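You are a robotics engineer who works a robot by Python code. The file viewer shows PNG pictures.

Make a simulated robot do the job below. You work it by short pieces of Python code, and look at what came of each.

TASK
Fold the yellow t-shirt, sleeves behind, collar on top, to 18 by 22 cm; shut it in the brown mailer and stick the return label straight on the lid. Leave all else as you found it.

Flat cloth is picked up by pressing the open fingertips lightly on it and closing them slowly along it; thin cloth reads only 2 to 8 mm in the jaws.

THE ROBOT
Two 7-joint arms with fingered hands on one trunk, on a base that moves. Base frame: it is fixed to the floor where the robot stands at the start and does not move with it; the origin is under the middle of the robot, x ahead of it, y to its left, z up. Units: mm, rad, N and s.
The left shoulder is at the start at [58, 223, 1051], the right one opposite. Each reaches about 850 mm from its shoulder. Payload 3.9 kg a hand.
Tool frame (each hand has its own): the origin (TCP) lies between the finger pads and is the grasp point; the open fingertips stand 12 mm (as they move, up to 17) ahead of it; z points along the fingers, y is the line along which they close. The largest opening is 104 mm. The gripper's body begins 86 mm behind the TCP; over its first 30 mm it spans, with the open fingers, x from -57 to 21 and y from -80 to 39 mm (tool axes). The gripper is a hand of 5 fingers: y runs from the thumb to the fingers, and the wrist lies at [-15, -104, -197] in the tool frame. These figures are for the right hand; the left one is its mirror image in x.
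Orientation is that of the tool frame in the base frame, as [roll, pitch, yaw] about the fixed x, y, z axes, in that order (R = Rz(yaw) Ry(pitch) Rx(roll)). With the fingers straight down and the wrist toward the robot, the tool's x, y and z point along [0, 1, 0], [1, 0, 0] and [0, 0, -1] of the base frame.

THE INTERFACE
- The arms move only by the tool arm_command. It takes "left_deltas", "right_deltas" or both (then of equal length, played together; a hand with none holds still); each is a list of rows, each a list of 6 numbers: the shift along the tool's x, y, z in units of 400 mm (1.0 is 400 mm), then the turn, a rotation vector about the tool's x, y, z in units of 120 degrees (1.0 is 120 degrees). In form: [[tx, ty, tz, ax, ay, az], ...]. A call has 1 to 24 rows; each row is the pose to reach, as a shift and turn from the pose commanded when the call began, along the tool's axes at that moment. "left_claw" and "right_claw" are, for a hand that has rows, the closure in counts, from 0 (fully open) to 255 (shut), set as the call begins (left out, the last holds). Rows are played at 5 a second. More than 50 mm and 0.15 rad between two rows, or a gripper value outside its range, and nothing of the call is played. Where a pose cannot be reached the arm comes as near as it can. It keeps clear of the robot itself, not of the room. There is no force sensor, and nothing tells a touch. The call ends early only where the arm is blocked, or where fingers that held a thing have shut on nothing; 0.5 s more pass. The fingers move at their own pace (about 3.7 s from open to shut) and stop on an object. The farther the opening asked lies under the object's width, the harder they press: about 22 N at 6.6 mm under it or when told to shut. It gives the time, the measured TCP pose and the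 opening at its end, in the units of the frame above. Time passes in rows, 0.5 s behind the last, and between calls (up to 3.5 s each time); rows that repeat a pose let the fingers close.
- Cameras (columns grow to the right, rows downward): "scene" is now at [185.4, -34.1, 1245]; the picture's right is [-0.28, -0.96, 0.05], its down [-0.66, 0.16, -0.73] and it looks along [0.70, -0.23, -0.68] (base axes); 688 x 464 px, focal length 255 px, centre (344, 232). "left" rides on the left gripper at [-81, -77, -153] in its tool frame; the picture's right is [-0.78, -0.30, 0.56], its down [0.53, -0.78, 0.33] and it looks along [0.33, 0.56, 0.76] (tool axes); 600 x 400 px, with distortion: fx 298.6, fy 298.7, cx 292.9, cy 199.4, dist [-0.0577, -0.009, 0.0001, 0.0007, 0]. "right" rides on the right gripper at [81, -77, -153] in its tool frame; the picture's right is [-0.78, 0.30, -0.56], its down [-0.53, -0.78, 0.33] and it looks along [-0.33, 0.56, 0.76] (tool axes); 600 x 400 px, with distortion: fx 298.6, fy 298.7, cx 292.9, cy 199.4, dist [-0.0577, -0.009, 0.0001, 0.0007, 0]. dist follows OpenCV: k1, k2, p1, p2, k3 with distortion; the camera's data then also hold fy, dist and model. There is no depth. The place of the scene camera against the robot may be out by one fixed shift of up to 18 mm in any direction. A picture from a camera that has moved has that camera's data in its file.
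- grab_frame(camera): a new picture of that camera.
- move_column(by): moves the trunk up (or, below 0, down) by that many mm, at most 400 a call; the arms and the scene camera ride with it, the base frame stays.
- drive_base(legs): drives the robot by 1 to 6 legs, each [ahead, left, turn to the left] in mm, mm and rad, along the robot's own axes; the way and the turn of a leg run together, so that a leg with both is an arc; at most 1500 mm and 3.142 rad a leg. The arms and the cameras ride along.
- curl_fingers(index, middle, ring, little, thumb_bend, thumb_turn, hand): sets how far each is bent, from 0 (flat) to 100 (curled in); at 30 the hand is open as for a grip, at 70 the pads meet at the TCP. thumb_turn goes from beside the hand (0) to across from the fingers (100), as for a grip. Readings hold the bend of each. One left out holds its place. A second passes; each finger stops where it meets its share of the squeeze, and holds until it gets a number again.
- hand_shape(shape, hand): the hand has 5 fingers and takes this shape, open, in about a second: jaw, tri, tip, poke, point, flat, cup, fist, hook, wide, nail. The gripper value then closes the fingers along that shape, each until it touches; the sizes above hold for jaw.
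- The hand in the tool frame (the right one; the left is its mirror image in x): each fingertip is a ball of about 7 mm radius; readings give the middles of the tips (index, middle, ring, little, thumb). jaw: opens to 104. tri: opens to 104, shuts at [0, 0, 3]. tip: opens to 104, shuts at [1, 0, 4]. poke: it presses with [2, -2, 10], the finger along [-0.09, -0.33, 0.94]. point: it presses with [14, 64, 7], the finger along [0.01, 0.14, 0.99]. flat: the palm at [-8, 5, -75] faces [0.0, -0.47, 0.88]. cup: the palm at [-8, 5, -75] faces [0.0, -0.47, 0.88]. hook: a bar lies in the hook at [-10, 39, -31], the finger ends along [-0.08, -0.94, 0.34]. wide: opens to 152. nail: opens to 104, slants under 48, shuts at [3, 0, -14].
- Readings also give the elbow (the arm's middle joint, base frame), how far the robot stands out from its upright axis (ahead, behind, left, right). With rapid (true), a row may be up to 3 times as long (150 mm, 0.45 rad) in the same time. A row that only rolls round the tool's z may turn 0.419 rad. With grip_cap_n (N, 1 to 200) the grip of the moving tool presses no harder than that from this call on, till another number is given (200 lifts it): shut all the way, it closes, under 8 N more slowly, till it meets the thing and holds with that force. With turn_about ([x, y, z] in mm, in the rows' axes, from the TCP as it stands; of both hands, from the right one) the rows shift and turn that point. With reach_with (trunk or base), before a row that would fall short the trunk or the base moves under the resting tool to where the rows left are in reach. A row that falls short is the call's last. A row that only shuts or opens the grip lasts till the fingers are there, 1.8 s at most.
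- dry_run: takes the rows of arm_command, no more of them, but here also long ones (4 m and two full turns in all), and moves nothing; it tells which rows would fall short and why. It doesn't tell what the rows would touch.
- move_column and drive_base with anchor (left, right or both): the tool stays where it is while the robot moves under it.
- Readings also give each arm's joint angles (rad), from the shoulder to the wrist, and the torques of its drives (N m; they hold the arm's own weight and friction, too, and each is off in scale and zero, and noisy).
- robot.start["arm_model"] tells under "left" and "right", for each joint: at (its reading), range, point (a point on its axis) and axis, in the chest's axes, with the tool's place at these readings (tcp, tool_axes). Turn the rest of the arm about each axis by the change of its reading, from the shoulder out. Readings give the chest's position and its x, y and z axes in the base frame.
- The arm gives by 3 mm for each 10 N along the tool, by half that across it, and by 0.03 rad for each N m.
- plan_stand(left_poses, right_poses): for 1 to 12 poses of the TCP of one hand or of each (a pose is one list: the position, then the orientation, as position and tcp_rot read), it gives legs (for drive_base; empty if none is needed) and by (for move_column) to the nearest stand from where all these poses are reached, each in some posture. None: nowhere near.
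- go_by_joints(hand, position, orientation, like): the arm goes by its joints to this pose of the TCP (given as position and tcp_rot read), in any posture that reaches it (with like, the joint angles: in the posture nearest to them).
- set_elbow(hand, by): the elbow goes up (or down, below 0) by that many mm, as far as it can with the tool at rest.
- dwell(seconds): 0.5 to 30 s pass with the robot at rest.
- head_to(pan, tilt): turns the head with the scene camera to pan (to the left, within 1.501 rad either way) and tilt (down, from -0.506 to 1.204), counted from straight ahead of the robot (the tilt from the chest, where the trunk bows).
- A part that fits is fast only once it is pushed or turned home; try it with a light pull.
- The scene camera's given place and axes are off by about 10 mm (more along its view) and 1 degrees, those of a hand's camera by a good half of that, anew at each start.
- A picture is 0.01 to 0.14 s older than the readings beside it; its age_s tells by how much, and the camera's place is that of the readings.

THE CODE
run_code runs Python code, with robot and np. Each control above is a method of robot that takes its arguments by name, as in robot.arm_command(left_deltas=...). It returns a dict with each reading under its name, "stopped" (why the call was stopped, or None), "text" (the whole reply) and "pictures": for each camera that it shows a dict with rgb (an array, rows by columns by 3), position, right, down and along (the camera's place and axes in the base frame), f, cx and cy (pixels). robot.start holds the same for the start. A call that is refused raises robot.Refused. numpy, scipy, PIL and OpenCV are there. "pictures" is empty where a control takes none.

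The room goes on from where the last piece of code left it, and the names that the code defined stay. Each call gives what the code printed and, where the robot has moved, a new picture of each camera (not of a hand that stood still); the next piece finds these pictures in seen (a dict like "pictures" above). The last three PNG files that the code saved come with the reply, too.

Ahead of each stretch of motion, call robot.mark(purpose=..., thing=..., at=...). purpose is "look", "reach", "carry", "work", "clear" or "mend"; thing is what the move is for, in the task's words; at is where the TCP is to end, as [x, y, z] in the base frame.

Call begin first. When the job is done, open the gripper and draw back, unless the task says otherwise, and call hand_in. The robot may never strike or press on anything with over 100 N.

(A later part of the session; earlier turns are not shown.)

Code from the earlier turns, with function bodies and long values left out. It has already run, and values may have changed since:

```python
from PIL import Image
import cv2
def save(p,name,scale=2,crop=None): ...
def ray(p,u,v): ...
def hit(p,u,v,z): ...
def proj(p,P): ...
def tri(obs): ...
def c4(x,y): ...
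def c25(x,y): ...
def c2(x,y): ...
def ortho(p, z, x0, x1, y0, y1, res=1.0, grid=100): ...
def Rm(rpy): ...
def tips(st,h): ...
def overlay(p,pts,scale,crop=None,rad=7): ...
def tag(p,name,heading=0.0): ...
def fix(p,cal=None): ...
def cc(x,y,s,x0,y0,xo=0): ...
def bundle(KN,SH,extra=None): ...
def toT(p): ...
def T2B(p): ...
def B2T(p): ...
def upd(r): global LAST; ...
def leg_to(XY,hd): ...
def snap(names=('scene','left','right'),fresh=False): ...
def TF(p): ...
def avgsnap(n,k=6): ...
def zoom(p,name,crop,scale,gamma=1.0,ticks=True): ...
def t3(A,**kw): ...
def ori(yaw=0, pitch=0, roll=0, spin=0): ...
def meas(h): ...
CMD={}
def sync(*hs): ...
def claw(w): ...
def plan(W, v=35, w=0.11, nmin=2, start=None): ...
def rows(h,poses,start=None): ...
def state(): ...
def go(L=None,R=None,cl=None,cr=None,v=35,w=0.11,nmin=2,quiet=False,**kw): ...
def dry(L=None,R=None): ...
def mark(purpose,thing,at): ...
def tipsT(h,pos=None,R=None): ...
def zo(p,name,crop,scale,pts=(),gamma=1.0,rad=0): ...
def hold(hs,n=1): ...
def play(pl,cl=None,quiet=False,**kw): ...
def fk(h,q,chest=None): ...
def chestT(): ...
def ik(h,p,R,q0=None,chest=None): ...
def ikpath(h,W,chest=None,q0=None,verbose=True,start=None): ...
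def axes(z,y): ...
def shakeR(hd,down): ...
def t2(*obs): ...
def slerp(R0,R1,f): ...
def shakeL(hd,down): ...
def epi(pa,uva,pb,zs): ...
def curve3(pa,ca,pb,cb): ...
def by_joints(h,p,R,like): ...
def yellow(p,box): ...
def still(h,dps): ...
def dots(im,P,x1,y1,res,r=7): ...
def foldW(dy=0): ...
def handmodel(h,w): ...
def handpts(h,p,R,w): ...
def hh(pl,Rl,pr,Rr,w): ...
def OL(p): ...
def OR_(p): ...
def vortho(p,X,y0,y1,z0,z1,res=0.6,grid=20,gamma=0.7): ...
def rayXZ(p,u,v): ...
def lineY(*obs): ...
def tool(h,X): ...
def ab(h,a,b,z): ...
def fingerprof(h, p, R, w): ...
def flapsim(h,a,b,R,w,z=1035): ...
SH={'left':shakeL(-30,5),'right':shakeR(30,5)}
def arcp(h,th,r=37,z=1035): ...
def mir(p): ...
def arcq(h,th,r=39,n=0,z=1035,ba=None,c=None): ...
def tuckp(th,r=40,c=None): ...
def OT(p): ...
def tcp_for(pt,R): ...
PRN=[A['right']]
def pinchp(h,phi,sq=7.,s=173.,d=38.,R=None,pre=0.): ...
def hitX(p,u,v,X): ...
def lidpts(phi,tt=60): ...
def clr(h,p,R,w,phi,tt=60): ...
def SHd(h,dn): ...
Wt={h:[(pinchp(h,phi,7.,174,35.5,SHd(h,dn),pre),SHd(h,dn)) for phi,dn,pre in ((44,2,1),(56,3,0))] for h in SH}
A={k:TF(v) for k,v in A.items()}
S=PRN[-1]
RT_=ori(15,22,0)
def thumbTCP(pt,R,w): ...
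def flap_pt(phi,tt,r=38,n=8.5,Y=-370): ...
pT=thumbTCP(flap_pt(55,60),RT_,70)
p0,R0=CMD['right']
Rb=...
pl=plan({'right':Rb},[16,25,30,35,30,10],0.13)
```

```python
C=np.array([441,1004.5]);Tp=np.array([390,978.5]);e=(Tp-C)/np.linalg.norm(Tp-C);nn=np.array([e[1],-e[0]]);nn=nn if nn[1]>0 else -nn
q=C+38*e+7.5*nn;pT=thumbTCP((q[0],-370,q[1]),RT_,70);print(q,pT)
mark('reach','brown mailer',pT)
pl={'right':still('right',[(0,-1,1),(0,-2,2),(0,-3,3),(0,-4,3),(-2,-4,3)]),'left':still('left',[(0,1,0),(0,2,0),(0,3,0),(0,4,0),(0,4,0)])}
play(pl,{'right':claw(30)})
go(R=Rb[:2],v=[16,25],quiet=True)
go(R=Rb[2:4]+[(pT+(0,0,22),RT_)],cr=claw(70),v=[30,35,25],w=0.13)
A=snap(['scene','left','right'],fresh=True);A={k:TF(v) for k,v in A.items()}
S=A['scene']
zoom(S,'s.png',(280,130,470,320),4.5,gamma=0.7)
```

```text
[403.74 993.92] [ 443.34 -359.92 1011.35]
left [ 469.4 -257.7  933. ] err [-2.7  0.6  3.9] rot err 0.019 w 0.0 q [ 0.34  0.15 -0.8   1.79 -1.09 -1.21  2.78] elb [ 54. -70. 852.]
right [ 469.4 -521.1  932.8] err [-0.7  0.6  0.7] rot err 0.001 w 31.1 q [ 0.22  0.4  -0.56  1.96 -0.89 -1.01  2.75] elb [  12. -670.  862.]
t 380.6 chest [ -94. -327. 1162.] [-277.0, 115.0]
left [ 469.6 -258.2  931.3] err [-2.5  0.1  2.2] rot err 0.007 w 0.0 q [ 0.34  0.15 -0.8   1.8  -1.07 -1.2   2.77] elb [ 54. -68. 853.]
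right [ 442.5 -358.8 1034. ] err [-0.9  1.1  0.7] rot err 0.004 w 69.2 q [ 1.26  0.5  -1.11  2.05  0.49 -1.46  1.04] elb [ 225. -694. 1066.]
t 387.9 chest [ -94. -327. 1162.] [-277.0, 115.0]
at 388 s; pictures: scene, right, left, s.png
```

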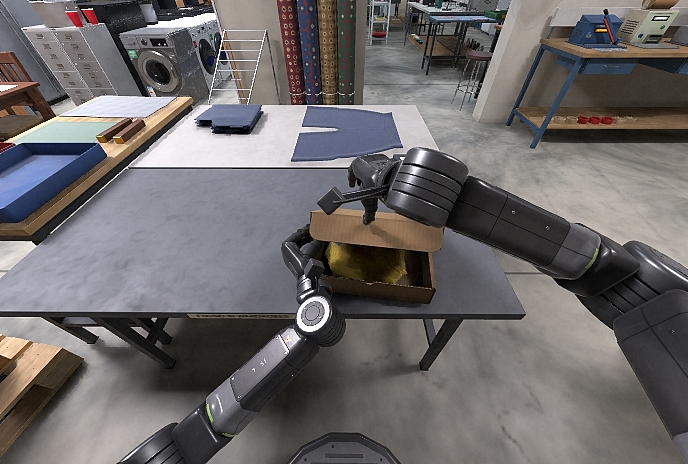

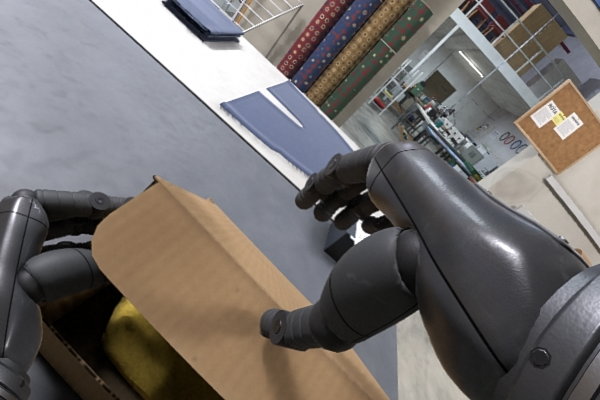

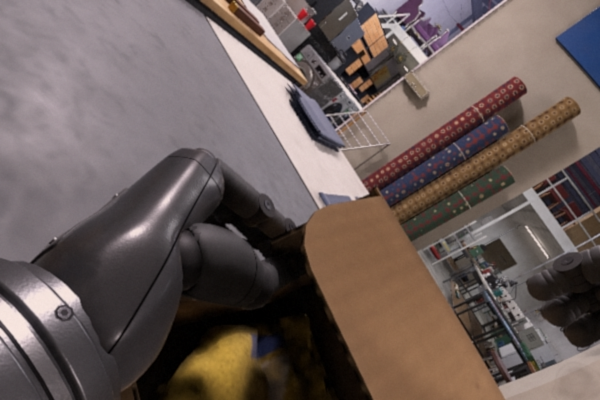

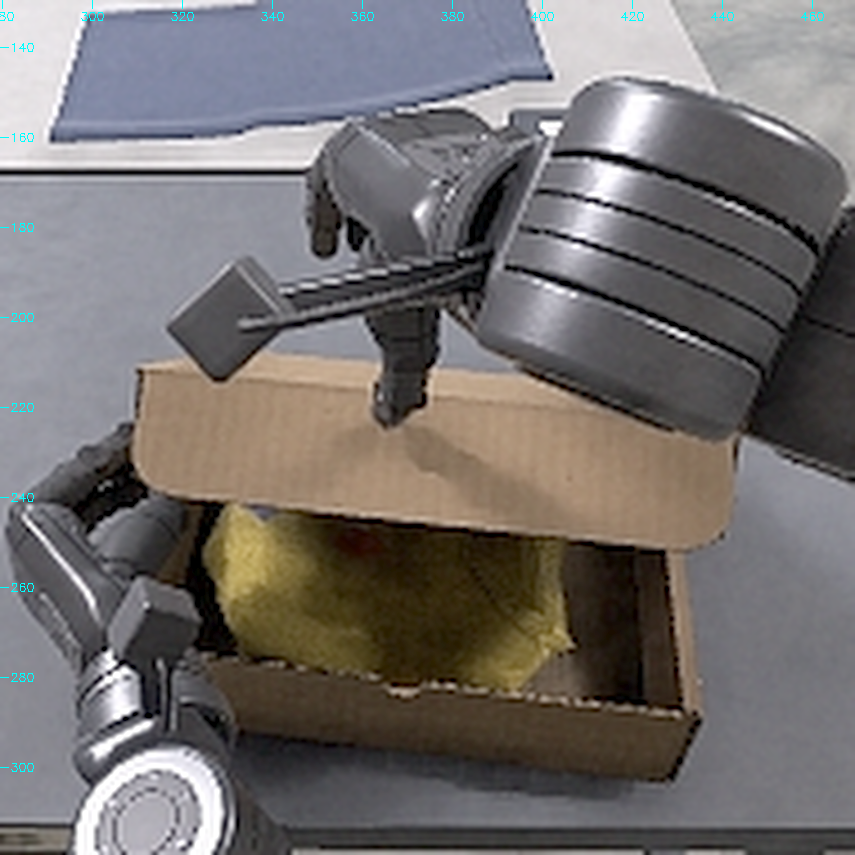

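```python
A['scene']=S=TF(avgsnap('scene',4))
a=hit(S,435,288,862);b=hit(S,328,275.5,862);c=hit(S,429,303,800);d=hit(S,335,293,800);n=hit(S,369,281.3,862)
print(a.round(),b.round(),c.round(),d.round(),n.round(),np.degrees(np.arctan2((a-b)[0],-(a-b)[1])),np.degrees(np.arctan2((c-d)[0],-(c-d)[1])))
print('crease L',t3(A,right=(155,177),scene=(310,211.5),left=(378,189)))
print('crease line',[hit(S,u,v,1005).round() for u,v in ((310,211.5),(340,214.5),(395,220))])
print('tip line',[hit(S,u,v,978).round() for u,v in ((322,240.5),(375,245.7),(430,251.5))])
zoom(A['right'],'r.png',(30,160,400,400),2.8,gamma=0.8)
```

```text
[ 356. -528.  862.] [ 387. -293.  862.] [ 355. -529.  800.] [ 380. -308.  800.] [ 372. -385.  862.] -7.628589185816523 -6.538686871504576
crease L (array([ 440. , -260.5, 1007.7]), [0.3, 0.2, 0.2])
crease line [array([ 443., -260., 1005.]), array([ 434., -321., 1005.]), array([ 418., -429., 1005.])]
tip line [array([ 388., -287.,  978.]), array([ 375., -389.,  978.]), array([ 361., -491.,  978.])]
at 388 s; pictures: r.png
```

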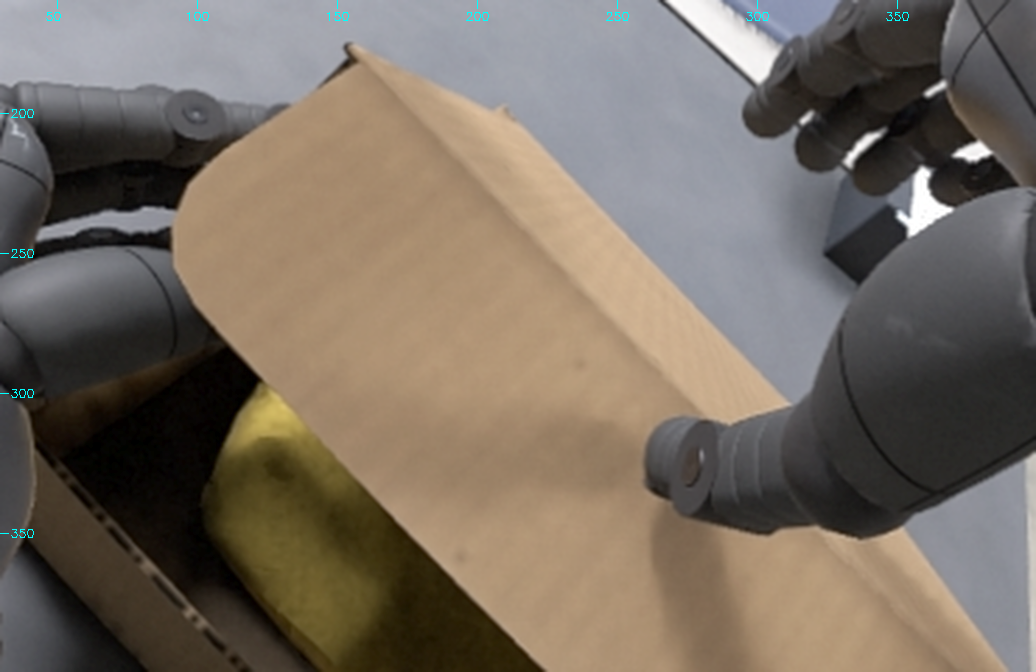

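```python
BX={'c':np.array([611.,-415.5]),'yaw':np.radians(-7.3)}
def Bp(a,b,z):
    c,s=np.cos(BX['yaw']),np.sin(BX['yaw']);return np.array([BX['c'][0]+c*a-s*b,BX['c'][1]+s*a+c*b,z])
def Binv(P):
    P=np.atleast_2d(P);c,s=np.cos(BX['yaw']),np.sin(BX['yaw']);d=P[:,:2]-BX['c'];return np.stack([c*d[:,0]+s*d[:,1],-s*d[:,0]+c*d[:,1],P[:,2]],1)
HZ=863.;LL=238.
def lidp(phi,tt):
    f=np.radians(phi);C=np.array([-LL*np.sin(f),HZ+LL*np.cos(f)]);g=np.radians(phi+tt);return C,C+57*np.array([-np.sin(g),np.cos(g)])
def clr2(h,p,R,w,phi,tt=62):
    P1,r1=handpts(h,p,R,w);P2,r2,_=fingerprof(h,p,R,w);P_=Binv(np.vstack([P1[40:],P2]));r_=np.concatenate([r1[40:],r2])
    C,Tp=lidp(phi,tt)
    def dpanel(a,b,hw):
        e=b-a;t=np.clip((P_[:,[0,2]]-a)@e/(e@e),0,1);d2=np.linalg.norm(P_[:,[0,2]]-a-np.outer(t,e),axis=1);dy=np.maximum(0,np.abs(P_[:,1])-hw)
        return round((np.hypot(d2,dy)-r_-1.5).min())
    f=np.radians(phi);s_=-P_[:,0]*np.sin(f)+(P_[:,2]-HZ)*np.cos(f);d_=-P_[:,0]*np.cos(f)-(P_[:,2]-HZ)*np.sin(f)
    side=round((np.sqrt(np.maximum(0,np.maximum(-s_,s_-225))**2+np.maximum(0,np.maximum(-d_,d_-53))**2+(np.abs(P_[:,1])-133)**2)-r_-1.5).min())
    dx=np.maximum(0,np.maximum(-240.5-P_[:,0],P_[:,0]-1.5));dy=np.maximum(0,np.abs(P_[:,1])-145);dz=np.maximum(0,P_[:,2]-862)
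    return dict(lid=dpanel(np.array([0,HZ]),C,132),tuck=dpanel(C,Tp,126),side=side,box=round((np.sqrt(dx**2+dy**2+dz**2)-r_).min()),table=round((P_[:,2]-r_).min()-800))
print(Binv([[440,-260.5,1007],[418,-429,1005],[375,-389,978]]).round(),lidp(53,64))
RT_=ori(10,22,0)
pT=thumbTCP((389,-362,993),RT_,70);print(pT,clr2('right',pT,RT_,70,53,64))
RS=ori(-42,8,0);pS=Bp(-13,134,846);print(pS,clr2('left',pS,RS,50,53),Binv(fingerprof('left',pS,RS,50)[0][[0,18,36,72]]).round())
p0,R0=CMD['left']
Lb=[((424,-255,935),None),((414,-195,942),slerp(R0,RS,0.12)),((480,-160,945),slerp(R0,RS,0.45)),((570,-200,935),slerp(R0,RS,0.8)),(pS+(8,6,55),RS),(pS+(5,3,10),RS),(pS+(2,0,0),RS)]
q=ikpath('left',Lb)
pl=plan({'left':Lb},[16,25,35,35,30,18,8],0.13)
for i,(p,R_) in enumerate(pl['left']): print(p.round(),clr2('left',p,R_,30 if i<8 else 50,53),hh(p,R_,pT,RT_,50)[0])
r=dry(L=Lb)
```

```text
[[-189.  132. 1007.]
 [-190.  -38. 1005.]
 [-237.   -4.  978.]] (array([-190.08, 1006.23]), array([-240.86,  980.35]))
[ 429.34 -355.24 1010.43] {'lid': 28, 'tuck': -6, 'side': 78, 'box': 123, 'table': 185}
[ 615.13 -280.93  846.  ] {'lid': -14, 'tuck': 11, 'side': -12, 'box': 0, 'table': 32} [[ 10. 111. 846.]
 [ 20. 125. 846.]
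 [ 29. 138. 850.]
 [-39. 152. 839.]]
left [ 424. -255.  935.] err 0.0 q [ 0.07 -0.01 -0.61  1.94 -1.24 -0.99  2.6 ] margin 0.39 j2 elb [ -32. -120.  833.] wr [ 255. -269.  928.]
left [ 414. -195.  942.] err 0.0 q [-0.04  0.15 -0.4   2.14 -0.87 -0.74  2.19] margin 0.37 j4 elb [-64. -62. 835.] wr [ 245. -180.  941.]
left [ 480. -160.  945.] err 0.0 q [ 0.44  0.8  -0.61  1.98  0.01 -0.58  1.67] margin 0.53 j4 elb [ 52. 124. 949.] wr [337. -80. 988.]
left [ 570. -200.  935.] err 0.0 q [ 1.16  0.68 -1.11  1.41  1.17 -0.62  0.32] margin 1.08 j2 elb [ 189.   88. 1051.] wr [ 480. -106. 1044.]
left [ 623. -275.  901.] err 0.0 q [ 1.35  0.21 -1.17  0.75  1.38 -0.85 -0.34] margin 0.62 j2 elb [ 259.  -52. 1081.] wr [ 565. -202. 1043.]
left [ 620. -278.  856.] err 0.0 q [ 1.28  0.19 -1.18  0.7   1.39 -0.77 -0.39] margin 0.59 j2 elb [ 255.  -61. 1061.] wr [ 562. -205.  998.]
left [ 617. -281.  846.] err 0.0 q [ 1.27  0.19 -1.2   0.7   1.39 -0.75 -0.39] margin 0.59 j2 elb [ 254.  -61. 1057.] wr [ 559. -208.  988.]
[ 465. -258.  930.] {'lid': 36, 'tuck': 29, 'side': 10, 'box': 26, 'table': 80} 50
[ 445. -258.  931.] {'lid': 44, 'tuck': 32, 'side': 12, 'box': 26, 'table': 82} 48
[ 431. -256.  933.] {'lid': 50, 'tuck': 33, 'side': 14, 'box': 27, 'table': 84} 48
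[ 422. -253.  936.] {'lid': 53, 'tuck': 33, 'side': 16, 'box': 32, 'table': 86} 49
[ 417. -227.  939.] {'lid': 66, 'tuck': 34, 'side': 14, 'box': 56, 'table': 91} 56
[ 414. -198.  942.] {'lid': 78, 'tuck': 48, 'side': 35, 'box': 71, 'table': 97} 72
[ 416. -187.  943.] {'lid': 85, 'tuck': 59, 'side': 46, 'box': 75, 'table': 103} 80
[ 424. -178.  944.] {'lid': 89, 'tuck': 69, 'side': 56, 'box': 81, 'table': 109} 87
[ 437. -170.  944.] {'lid': 92, 'tuck': 76, 'side': 59, 'box': 80, 'table': 117} 92
[ 452. -165.  945.] {'lid': 95, 'tuck': 86, 'side': 67, 'box': 85, 'table': 122} 98
[ 467. -161.  945.] {'lid': 97, 'tuck': 97, 'side': 74, 'box': 90, 'table': 123} 104
[ 481. -160.  945.] {'lid': 98, 'tuck': 105, 'side': 80, 'box': 94, 'table': 122} 108
[ 495. -162.  945.] {'lid': 98, 'tuck': 111, 'side': 83, 'box': 96, 'table': 121} 112
[ 509. -166.  944.] {'lid': 95, 'tuck': 112, 'side': 84, 'box': 96, 'table': 119} 115
[ 524. -172.  942.] {'lid': 88, 'tuck': 106, 'side': 84, 'box': 95, 'table': 118} 118
[ 540. -181.  940.] {'lid': 81, 'tuck': 98, 'side': 80, 'box': 92, 'table': 117} 122
[ 555. -190.  938.] {'lid': 73, 'tuck': 88, 'side': 72, 'box': 89, 'table': 115} 127
[ 571. -200.  935.] {'lid': 66, 'tuck': 76, 'side': 65, 'box': 84, 'table': 114} 121
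[ 589. -221.  929.] {'lid': 53, 'tuck': 58, 'side': 53, 'box': 70, 'table': 109} 97
[ 609. -250.  919.] {'lid': 37, 'tuck': 40, 'side': 36, 'box': 49, 'table': 101} 66
[ 622. -272.  906.] {'lid': 21, 'tuck': 36, 'side': 20, 'box': 32, 'table': 91} 46
[ 623. -276.  892.] {'lid': 18, 'tuck': 29, 'side': 17, 'box': 19, 'table': 77} 42
[ 622. -277.  871.] {'lid': 10, 'tuck': 18, 'side': 10, 'box': 5, 'table': 57} 43
[ 620. -278.  856.] {'lid': -4, 'tuck': 14, 'side': -3, 'box': 4, 'table': 41} 42
[ 618. -280.  848.] {'lid': -11, 'tuck': 13, 'side': -10, 'box': 1, 'table': 33} 42
[ 617. -281.  846.] {'lid': -13, 'tuck': 13, 'side': -11, 'box': 0, 'table': 32} 41
every row is in reach
left fingertips at the last pose, as now bent (base frame): [[677.0, -59.0, 843.0], [684.0, -41.0, 845.0], [685.0, -25.0, 849.0], [689.0, -11.0, 859.0], [667.0, -49.0, 843.0]]
at 388 s; pictures: scene
```

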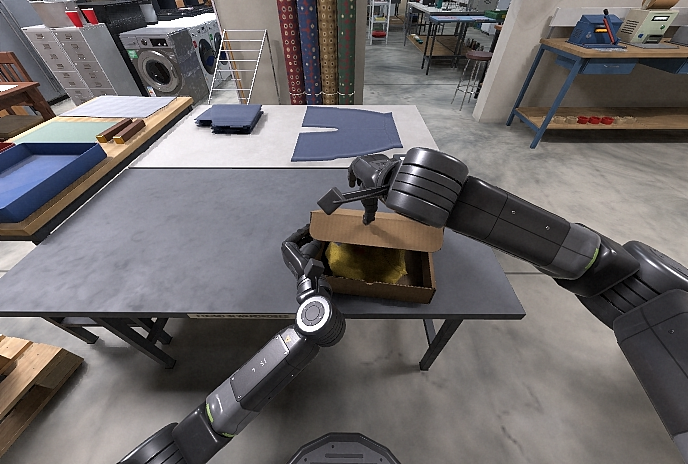

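```python
pT=thumbTCP((389,-362,994),RT_,70)
go(R=[(pT+(0,0,9),RT_),(pT,RT_)],v=[12,6],quiet=True)
RS=ori(-55,8,0)
pl={'left':still('left',[(0,-1,1),(0,-2,2),(0,-3,2),(0,-3,2),(-2,-3,2)])}
play(pl,{'left':claw(30)},quiet=True)
p0,R0=CMD['left']
go(L=[((424,-255,935),None),((414,-195,942),slerp(R0,RS,0.1)),((470,-160,945),slerp(R0,RS,0.4))],v=[16,25,35],w=0.13)
A=snap(['scene','left','right'],fresh=True);A={k:TF(v) for k,v in A.items()}
S=A['scene']
zoom(S,'s.png',(280,130,470,320),4.5,gamma=0.7)
```

```text
left [ 468.6 -159.8  945.9] err [-1.4  0.2  0.9] rot err 0.004 w 29.6 q [ 0.57  0.96 -0.9   2.   -0.44 -0.53  2.3 ] elb [ 58. 157. 994.]
right [ 428.6 -353.3 1011.9] err [-0.7  1.9  0.5] rot err 0.003 w 69.2 q [ 1.22  0.46 -1.15  2.09  0.38 -1.57  1.14] elb [ 226. -680. 1051.]
t 394.6 chest [ -93. -325. 1162.] [-277.0, 115.0]
at 395 s; pictures: scene, right, left, s.png
```

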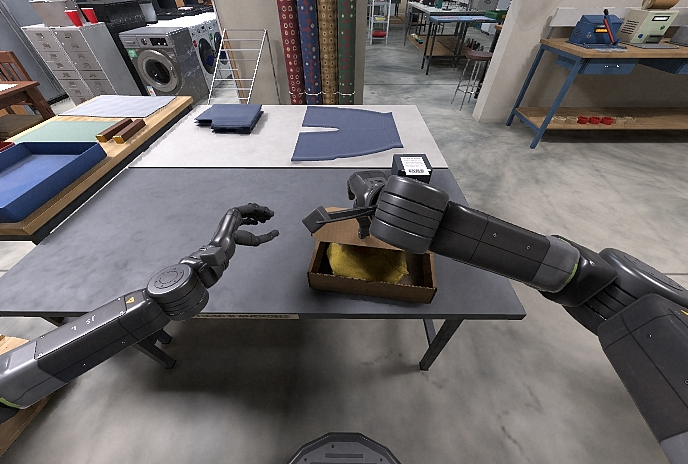

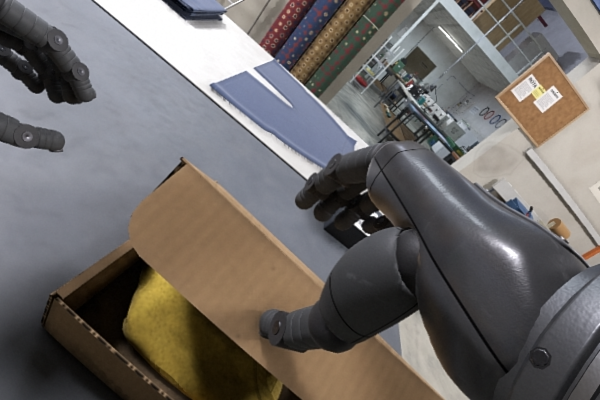

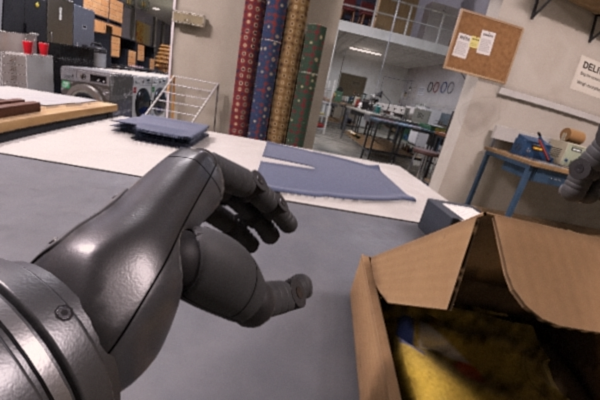

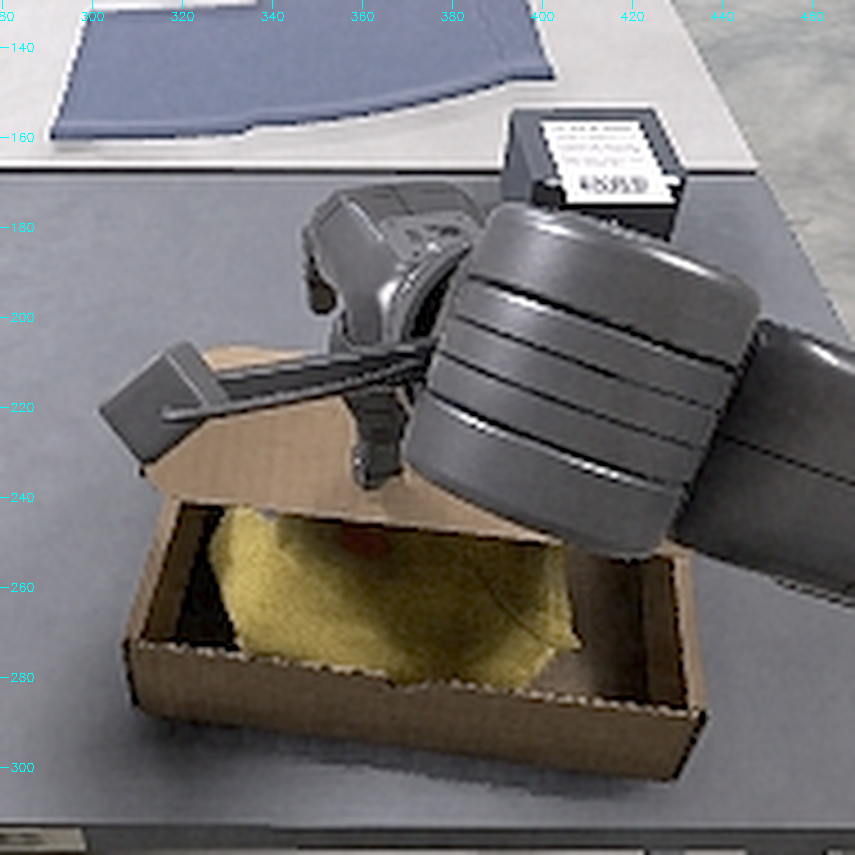

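```python
import inspect
A=snap(['scene','left','right'],fresh=True);A={k:TF(v) for k,v in A.items()}
state()
print(BX)
zoom(A['scene'],'s.png',(200,100,560,380),3)
```

```text
left [ 468.6 -159.8  945.9] err [-1.4  0.2  0.9] rot err 0.004 w 29.6 q [ 0.57  0.96 -0.9   2.   -0.44 -0.53  2.3 ] elb [ 58. 157. 994.]
right [ 428.6 -353.3 1011.9] err [-0.7  1.9  0.5] rot err 0.003 w 69.2 q [ 1.22  0.46 -1.15  2.09  0.38 -1.57  1.14] elb [ 226. -680. 1051.]
t 394.6 chest [ -93. -325. 1162.] [-277.0, 115.0]
{'c': array([ 611. , -415.5]), 'yaw': np.float64(-0.12740903539558607)}
at 395 s; pictures: s.png
```

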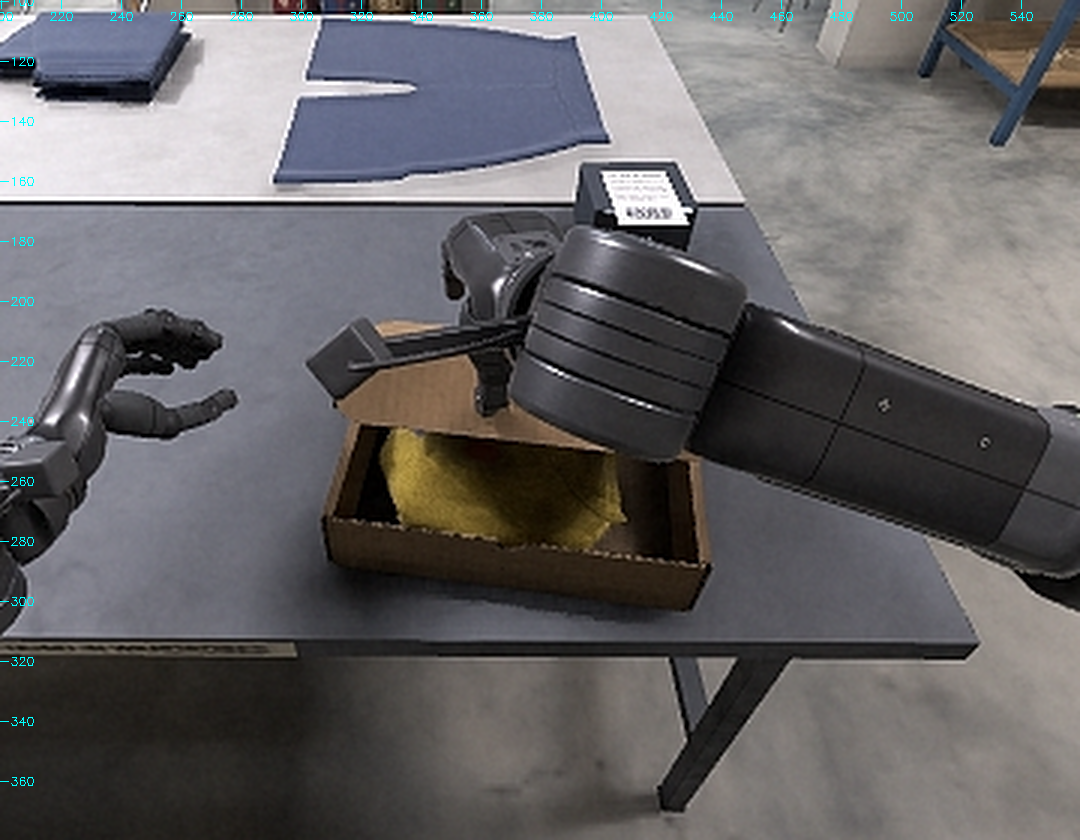

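```python
zoom(A['left'],'l.png',(0,0,600,400),2,0.8)
zoom(A['right'],'r.png',(0,0,600,400),2,0.8)
zoom(A['scene'],'s.png',(290,190,450,310),7,0.8)
print(LL,HZ)
for uv in [(307.5,271.5),(436.5,288)]:
    P=hit(A['scene'],*uv,862);print(P.round(1),Binv(P).round(1))
```

```text
238.0 863.0
[ 398.2 -244.1  862. ] [[-232.9  142.9  862. ]]
[ 356.2 -530.1  862. ] [[-238.2 -146.   862. ]]
at 395 s; pictures: l.png, r.png, s.png
```

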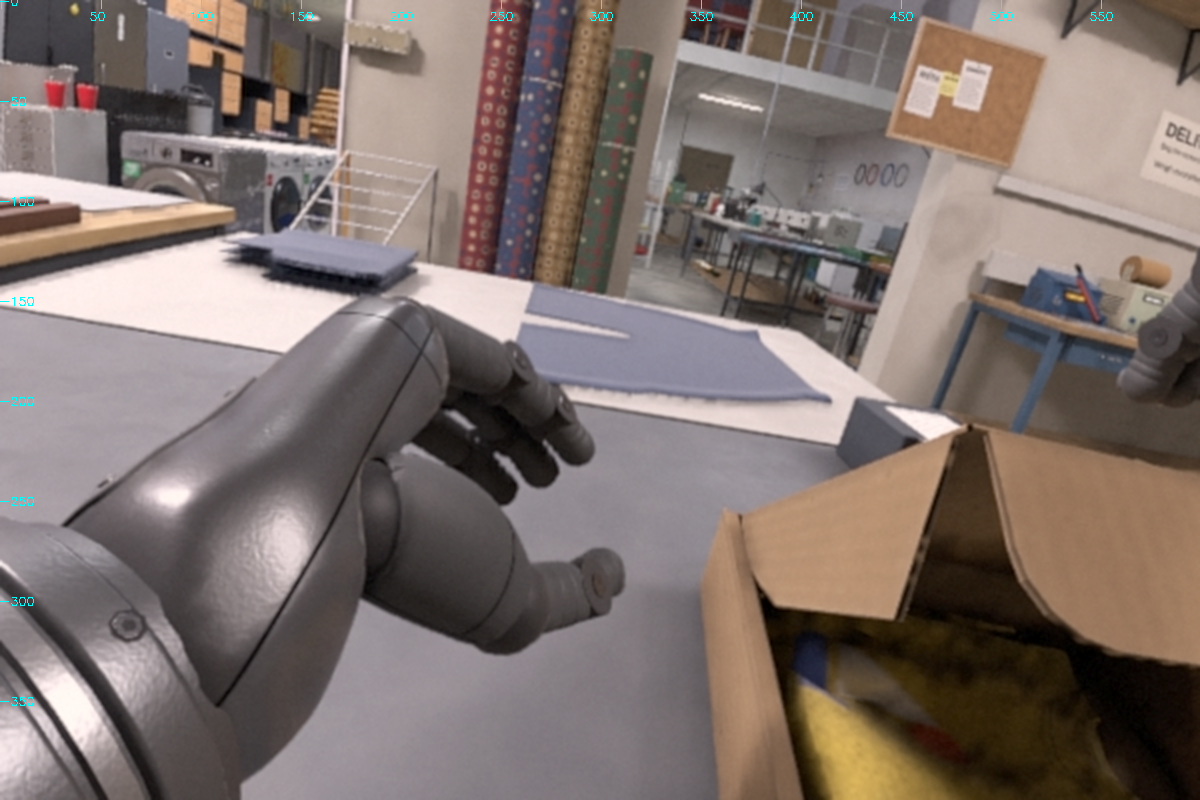

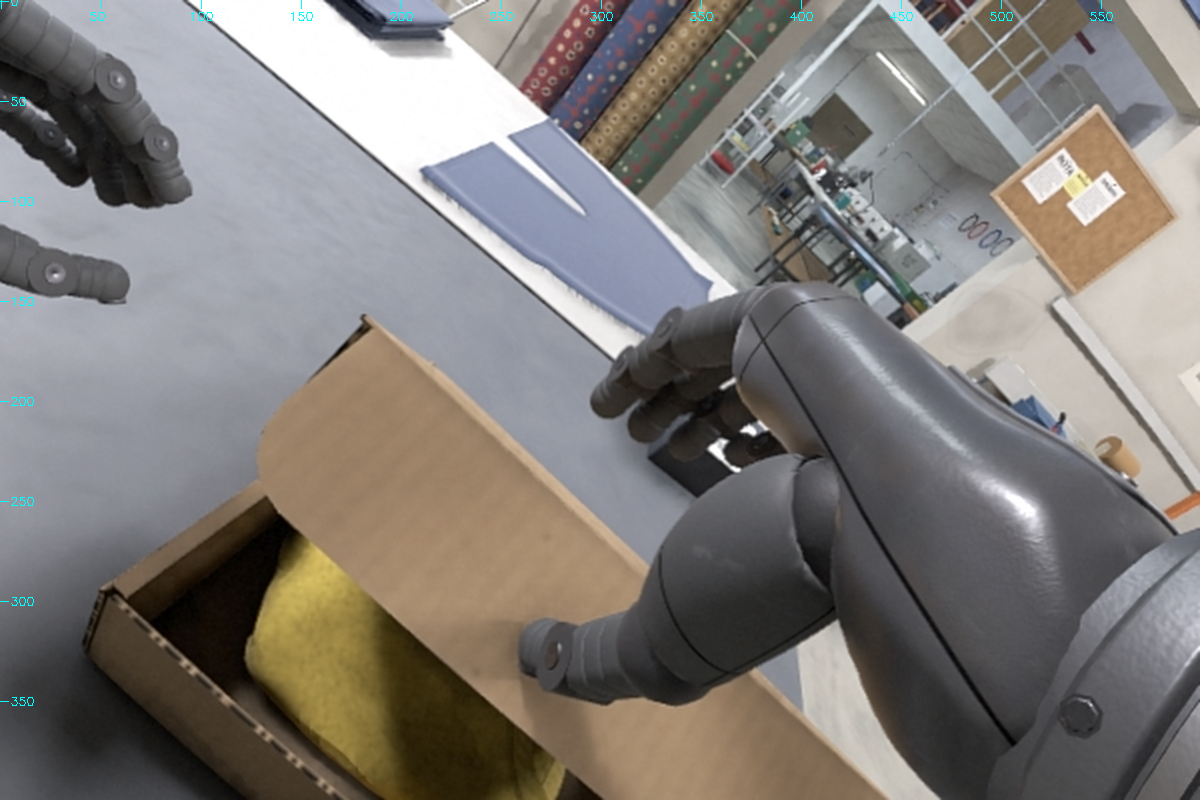

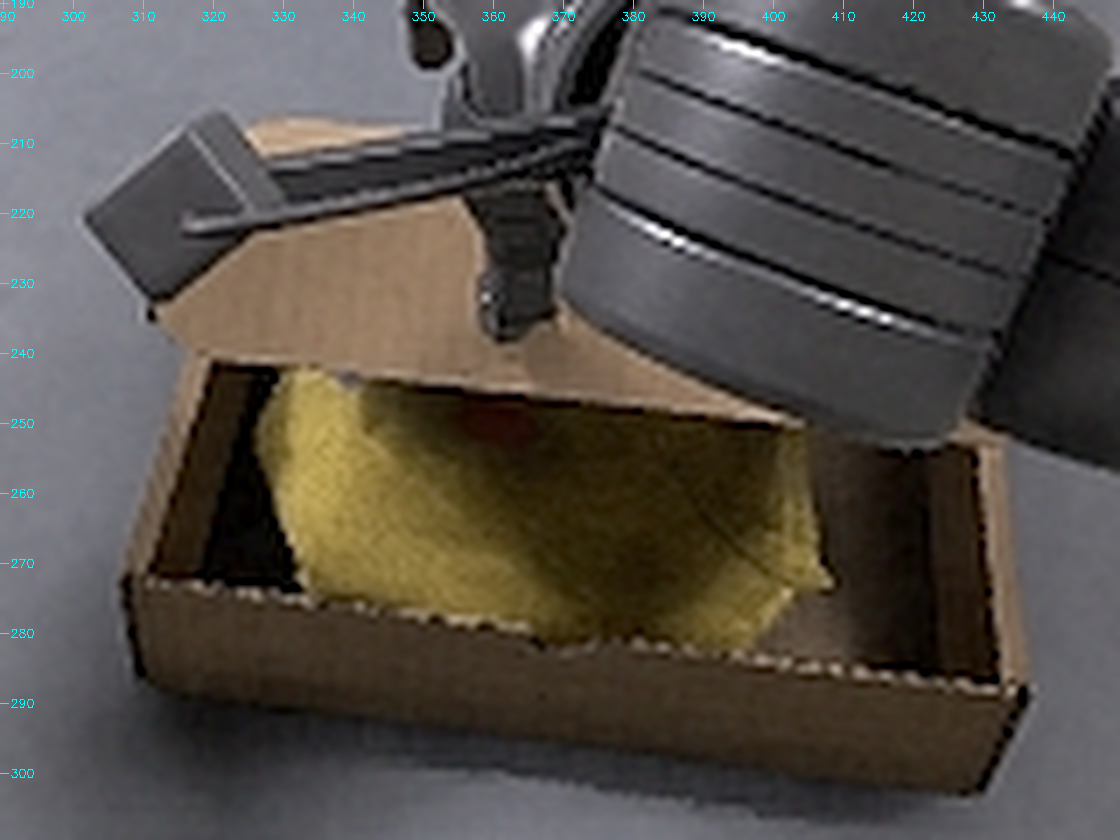

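```python
print('rear-left',t3(A,left=(362.5,254.5),right=(181.5,157.5),scene=(311,234.5)))
print('rear-left lr',t3(A,left=(362.5,254.5),right=(181.5,157.5)))
print('front-left',t3(A,right=(51,293.5),scene=(307.5,271.5)))
for k,uv in [('left',(362.5,254.5)),('right',(181.5,157.5)),('scene',(311,234.5)),('right',(51,293.5)),('scene',(307.5,271.5))]:
    P=hit(A[k],*uv,862);print(k,P.round(1),Binv(P).round(1))
def boxlines(phi,tt,sf=90):
    C,Tp=lidp(phi,tt);Ls=[]
    for z in (800,862):
        c=[Bp(1.5,145,z),Bp(-240.5,145,z),Bp(-240.5,-145,z),Bp(1.5,-145,z)]
        Ls+=[(c[i],c[(i+1)%4]) for i in range(4)]
    c=[Bp(0,132,HZ),Bp(C[0],132,C[1]),Bp(C[0],-132,C[1]),Bp(0,-132,HZ)];Ls+=[(c[i],c[(i+1)%4]) for i in range(4)]
    c=[Bp(C[0],126,C[1]),Bp(Tp[0],126,Tp[1]),Bp(Tp[0],-126,Tp[1]),Bp(C[0],-126,C[1])];Ls+=[(c[i],c[(i+1)%4]) for i in range(4)]
    return Ls
def overlay(p,name,crop,scale,Ls,gamma=0.8):
    im=zoom(p,None,crop,scale,gamma).copy()
    for a,b in Ls:
        P=a+np.outer(np.linspace(0,1,25),b-a)
        ok=(P-np.array(p['position']))@np.array(p['along'])>30
        uv=(proj(p,P)-np.array(crop[:2])+.5)*scale
        for (u,v),o in zip(uv,ok):
            if o and abs(u)<5000 and abs(v)<5000: cv2.circle(im,(int(u),int(v)),1,(0,255,0),-1)
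    Image.fromarray(im).save(name)
Ls=boxlines(53,64)
overlay(A['left'],'l.png',(300,150,600,400),4,Ls)
overlay(A['right'],'r.png',(0,100,450,400),2.6,Ls)
overlay(A['scene'],'s.png',(290,190,450,310),7,Ls)
```

```text
rear-left (array([ 504.5, -239.5,  924.6]), [15.2, 26.1, 35.5])
rear-left lr (array([ 547.9, -238.7,  916.5]), [5.9, 5.9])
front-left (array([ 392.1, -244.3,  870.8]), [1.4, 1.4])
left [ 636.6 -277.3  862. ] [[  7.9 140.4 862. ]]
right [ 627.3 -220.3  862. ] [[ -8.6 195.7 862. ]]
scene [ 517.3 -240.4  862. ] [[-115.1  161.7  862. ]]
right [ 395.9 -241.   862. ] [[-235.5  145.7  862. ]]
scene [ 398.2 -244.1  862. ] [[-232.9  142.9  862. ]]
at 395 s; pictures: l.png, r.png, s.png
```

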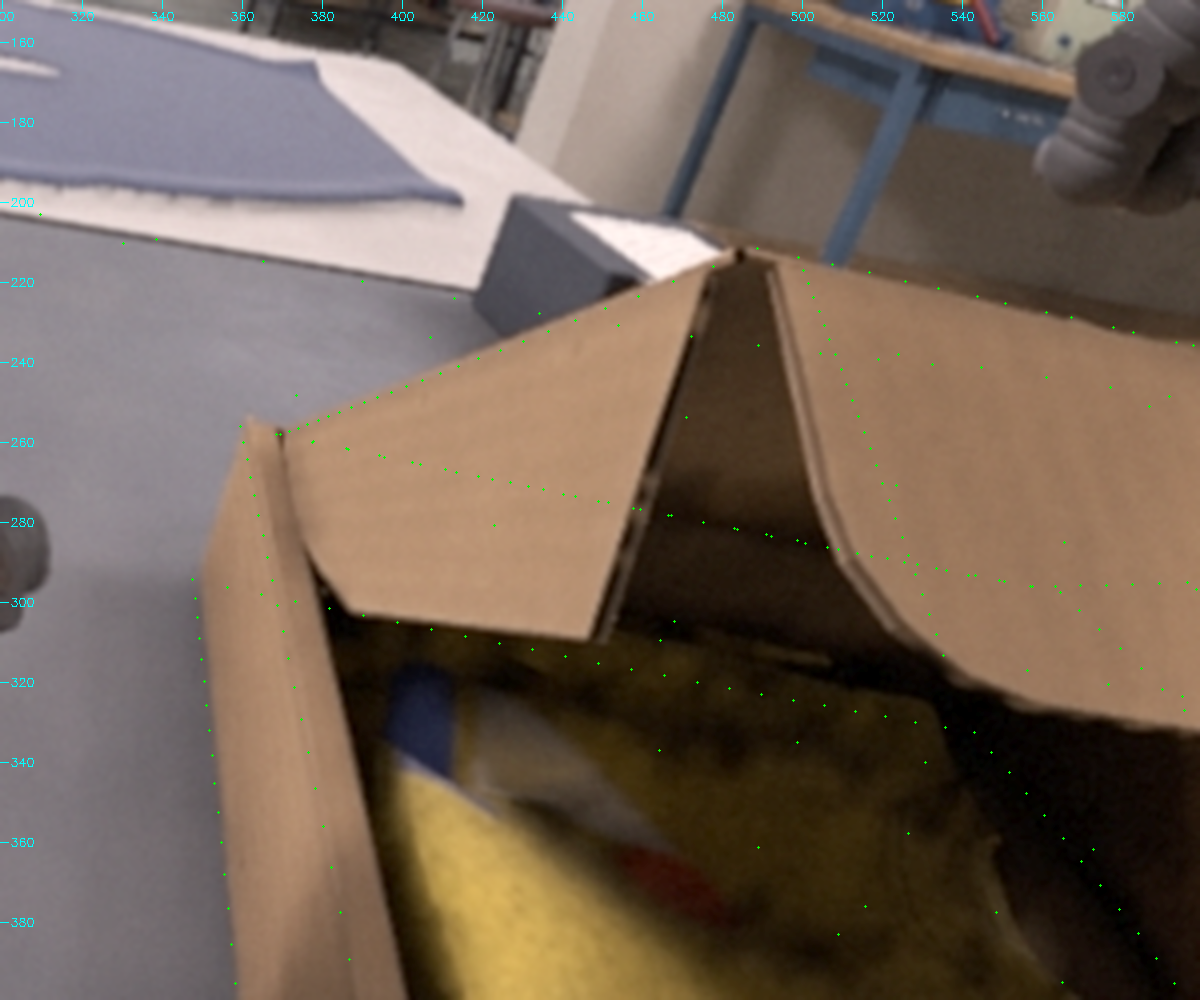

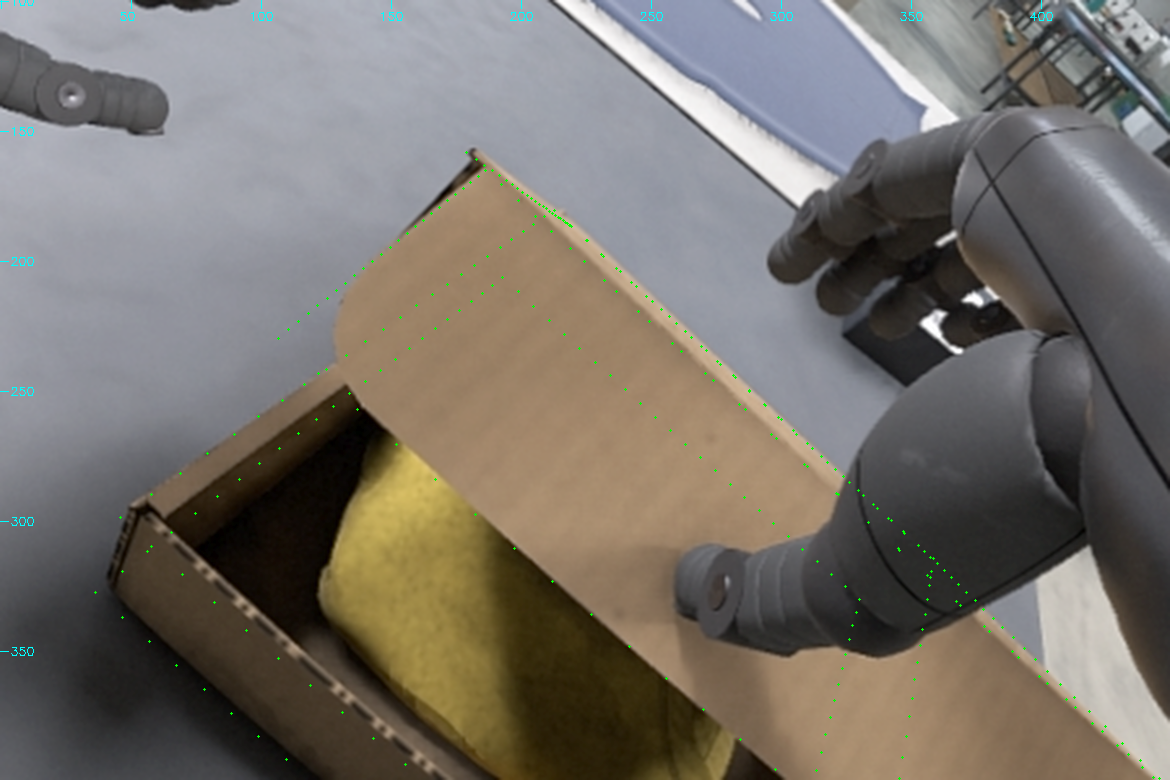

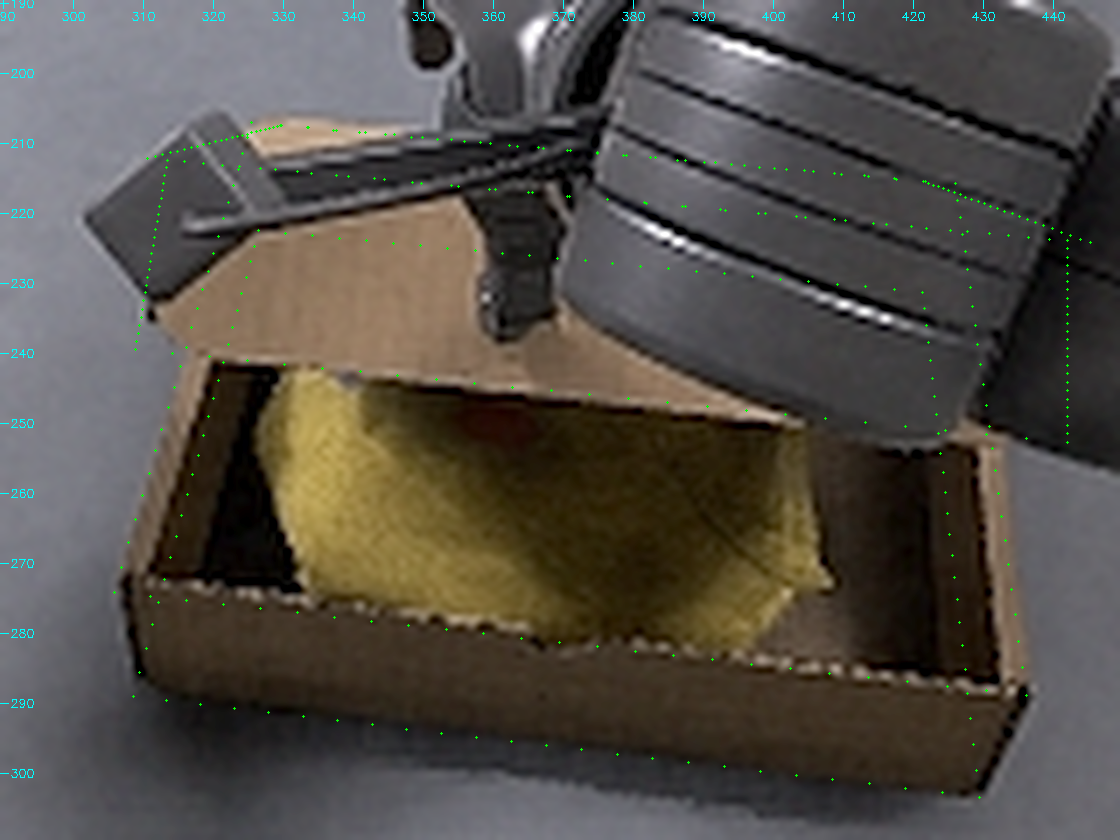

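```python
BX['c']=np.array([614.6,-420.4]);BX['yaw']=np.radians(-8.1)
tp=tipsT('right');print(tp.round(1));tb=Binv(tp[4])[0];print(tb)
def flapball(phi,tt,s,off=8.5):
    C,_=lidp(phi,tt);g=np.radians(phi+tt);return C+s*np.array([-np.sin(g),np.cos(g)])+off*np.array([np.cos(g),np.sin(g)])
# tuck flap from the pictures
print('lid corner',t3(A,left=(484,212.5),right=(181.5,157.5)))
P,_=t3(A,left=(484,212.5),right=(181.5,157.5));pb=Binv(P)[0];print(pb,np.degrees(np.arctan2(-pb[0],pb[2]-HZ)),np.hypot(pb[0],pb[2]-HZ))
P,_=t3(A,left=(492,216),right=(186.5,163));print(Binv(P))
for tt in (58,60,62,64,66): print(tt,flapball(53,tt,38).round(1))
for phi,tt in [(60,66),(66,68),(70,70),(70,90),(70,102),(78,102)]:
    q=flapball(phi,tt,38);p=thumbTCP(Bp(q[0],tb[1],q[1]),RT_,70);print(phi,tt,q.round(1),p.round(1),clr2('right',p,RT_,70,phi,tt),'tip',lidp(phi,tt)[1].round(1))
def idxTCP(pt,R,w,h='left'): return np.array(pt,float)-R@np.array([-6 if h=='left' else 6,7+w/2,3.5])
for w_ in (40,50):
  for b_ in (105,115):
    p=idxTCP(Bp(14,b_,846),RS,w_);th=p+RS@np.array([0,-8-w_/2,2.5]);print(w_,b_,p.round(),'thumb',Binv(th).round(),clr2('left',p,RS,w_,70,70),clr2('left',p+[0,0,45],RS,w_,70,70))
```

```text
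[[ 467.4 -340.9 1024.1]
 [ 470.3 -356.3 1023.7]
 [ 471.9 -373.1 1028.3]
 [ 471.1 -388.3 1040.6]
 [ 390.3 -360.8  993.3]]
[-230.5    27.41  993.32]
lid corner (array([ 443. , -260.7, 1004.5]), [0.4, 0.4])
[-192.39  133.93 1004.5 ] 53.666066109870016 238.8224379507913
[[-192.63  129.25 1003.9 ]]
58 [-228.6 1000.5]
60 [-228.4  999.2]
62 [-228.1  997.9]
64 [-227.8  996.6]
66 [-227.4  995.2]
60 66 [-241.9  966.5] [ 419.4 -352.4  984. ] {'lid': 24, 'tuck': -3, 'side': 73, 'box': 96, 'table': 158} tip [-252.2  948.5]
66 68 [-250.7  939.5] [ 410.6 -351.2  956.9] {'lid': 17, 'tuck': -3, 'side': 71, 'box': 70, 'table': 131} tip [-258.4  920.2]
70 70 [-254.6  920.8] [ 406.8 -350.6  938.2] {'lid': 12, 'tuck': -3, 'side': 69, 'box': 52, 'table': 112} tip [-260.3  900.7]
70 90 [-244.6  911.6] [ 416.6 -352.   929. ] {'lid': 7, 'tuck': -3, 'side': 68, 'box': 41, 'table': 103} tip [-243.1  890.8]
70 102 [-237.4  908. ] [ 423.8 -353.1  925.4] {'lid': 6, 'tuck': -3, 'side': 68, 'box': 38, 'table': 100} tip [-231.6  888. ]
78 102 [-241.3  874.5] [ 419.9 -352.5  891.9] {'lid': -3, 'tuck': -3, 'side': 66, 'box': 4, 'table': 66} tip [-232.8  855.5]
40 105 [ 633. -293.  846.] thumb [[-19. 149. 839.]] {'lid': 9, 'tuck': 74, 'side': 7, 'box': -3, 'table': 32} {'lid': 13, 'tuck': 102, 'side': 12, 'box': 15, 'table': 77}
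40 115 [ 634. -283.  846.] thumb [[-19. 159. 839.]] {'lid': 9, 'tuck': 76, 'side': 17, 'box': 6, 'table': 32} {'lid': 21, 'tuck': 104, 'side': 20, 'box': 19, 'table': 77}
50 105 [ 630. -289.  845.] thumb [[-26. 156. 838.]] {'lid': 8, 'tuck': 71, 'side': 14, 'box': 4, 'table': 31} {'lid': 17, 'tuck': 100, 'side': 16, 'box': 16, 'table': 76}
50 115 [ 631. -279.  845.] thumb [[-26. 166. 838.]] {'lid': 8, 'tuck': 74, 'side': 18, 'box': 6, 'table': 31} {'lid': 22, 'tuck': 102, 'side': 26, 'box': 22, 'table': 76}
at 395 s; pictures: none, as the robot has not moved
```

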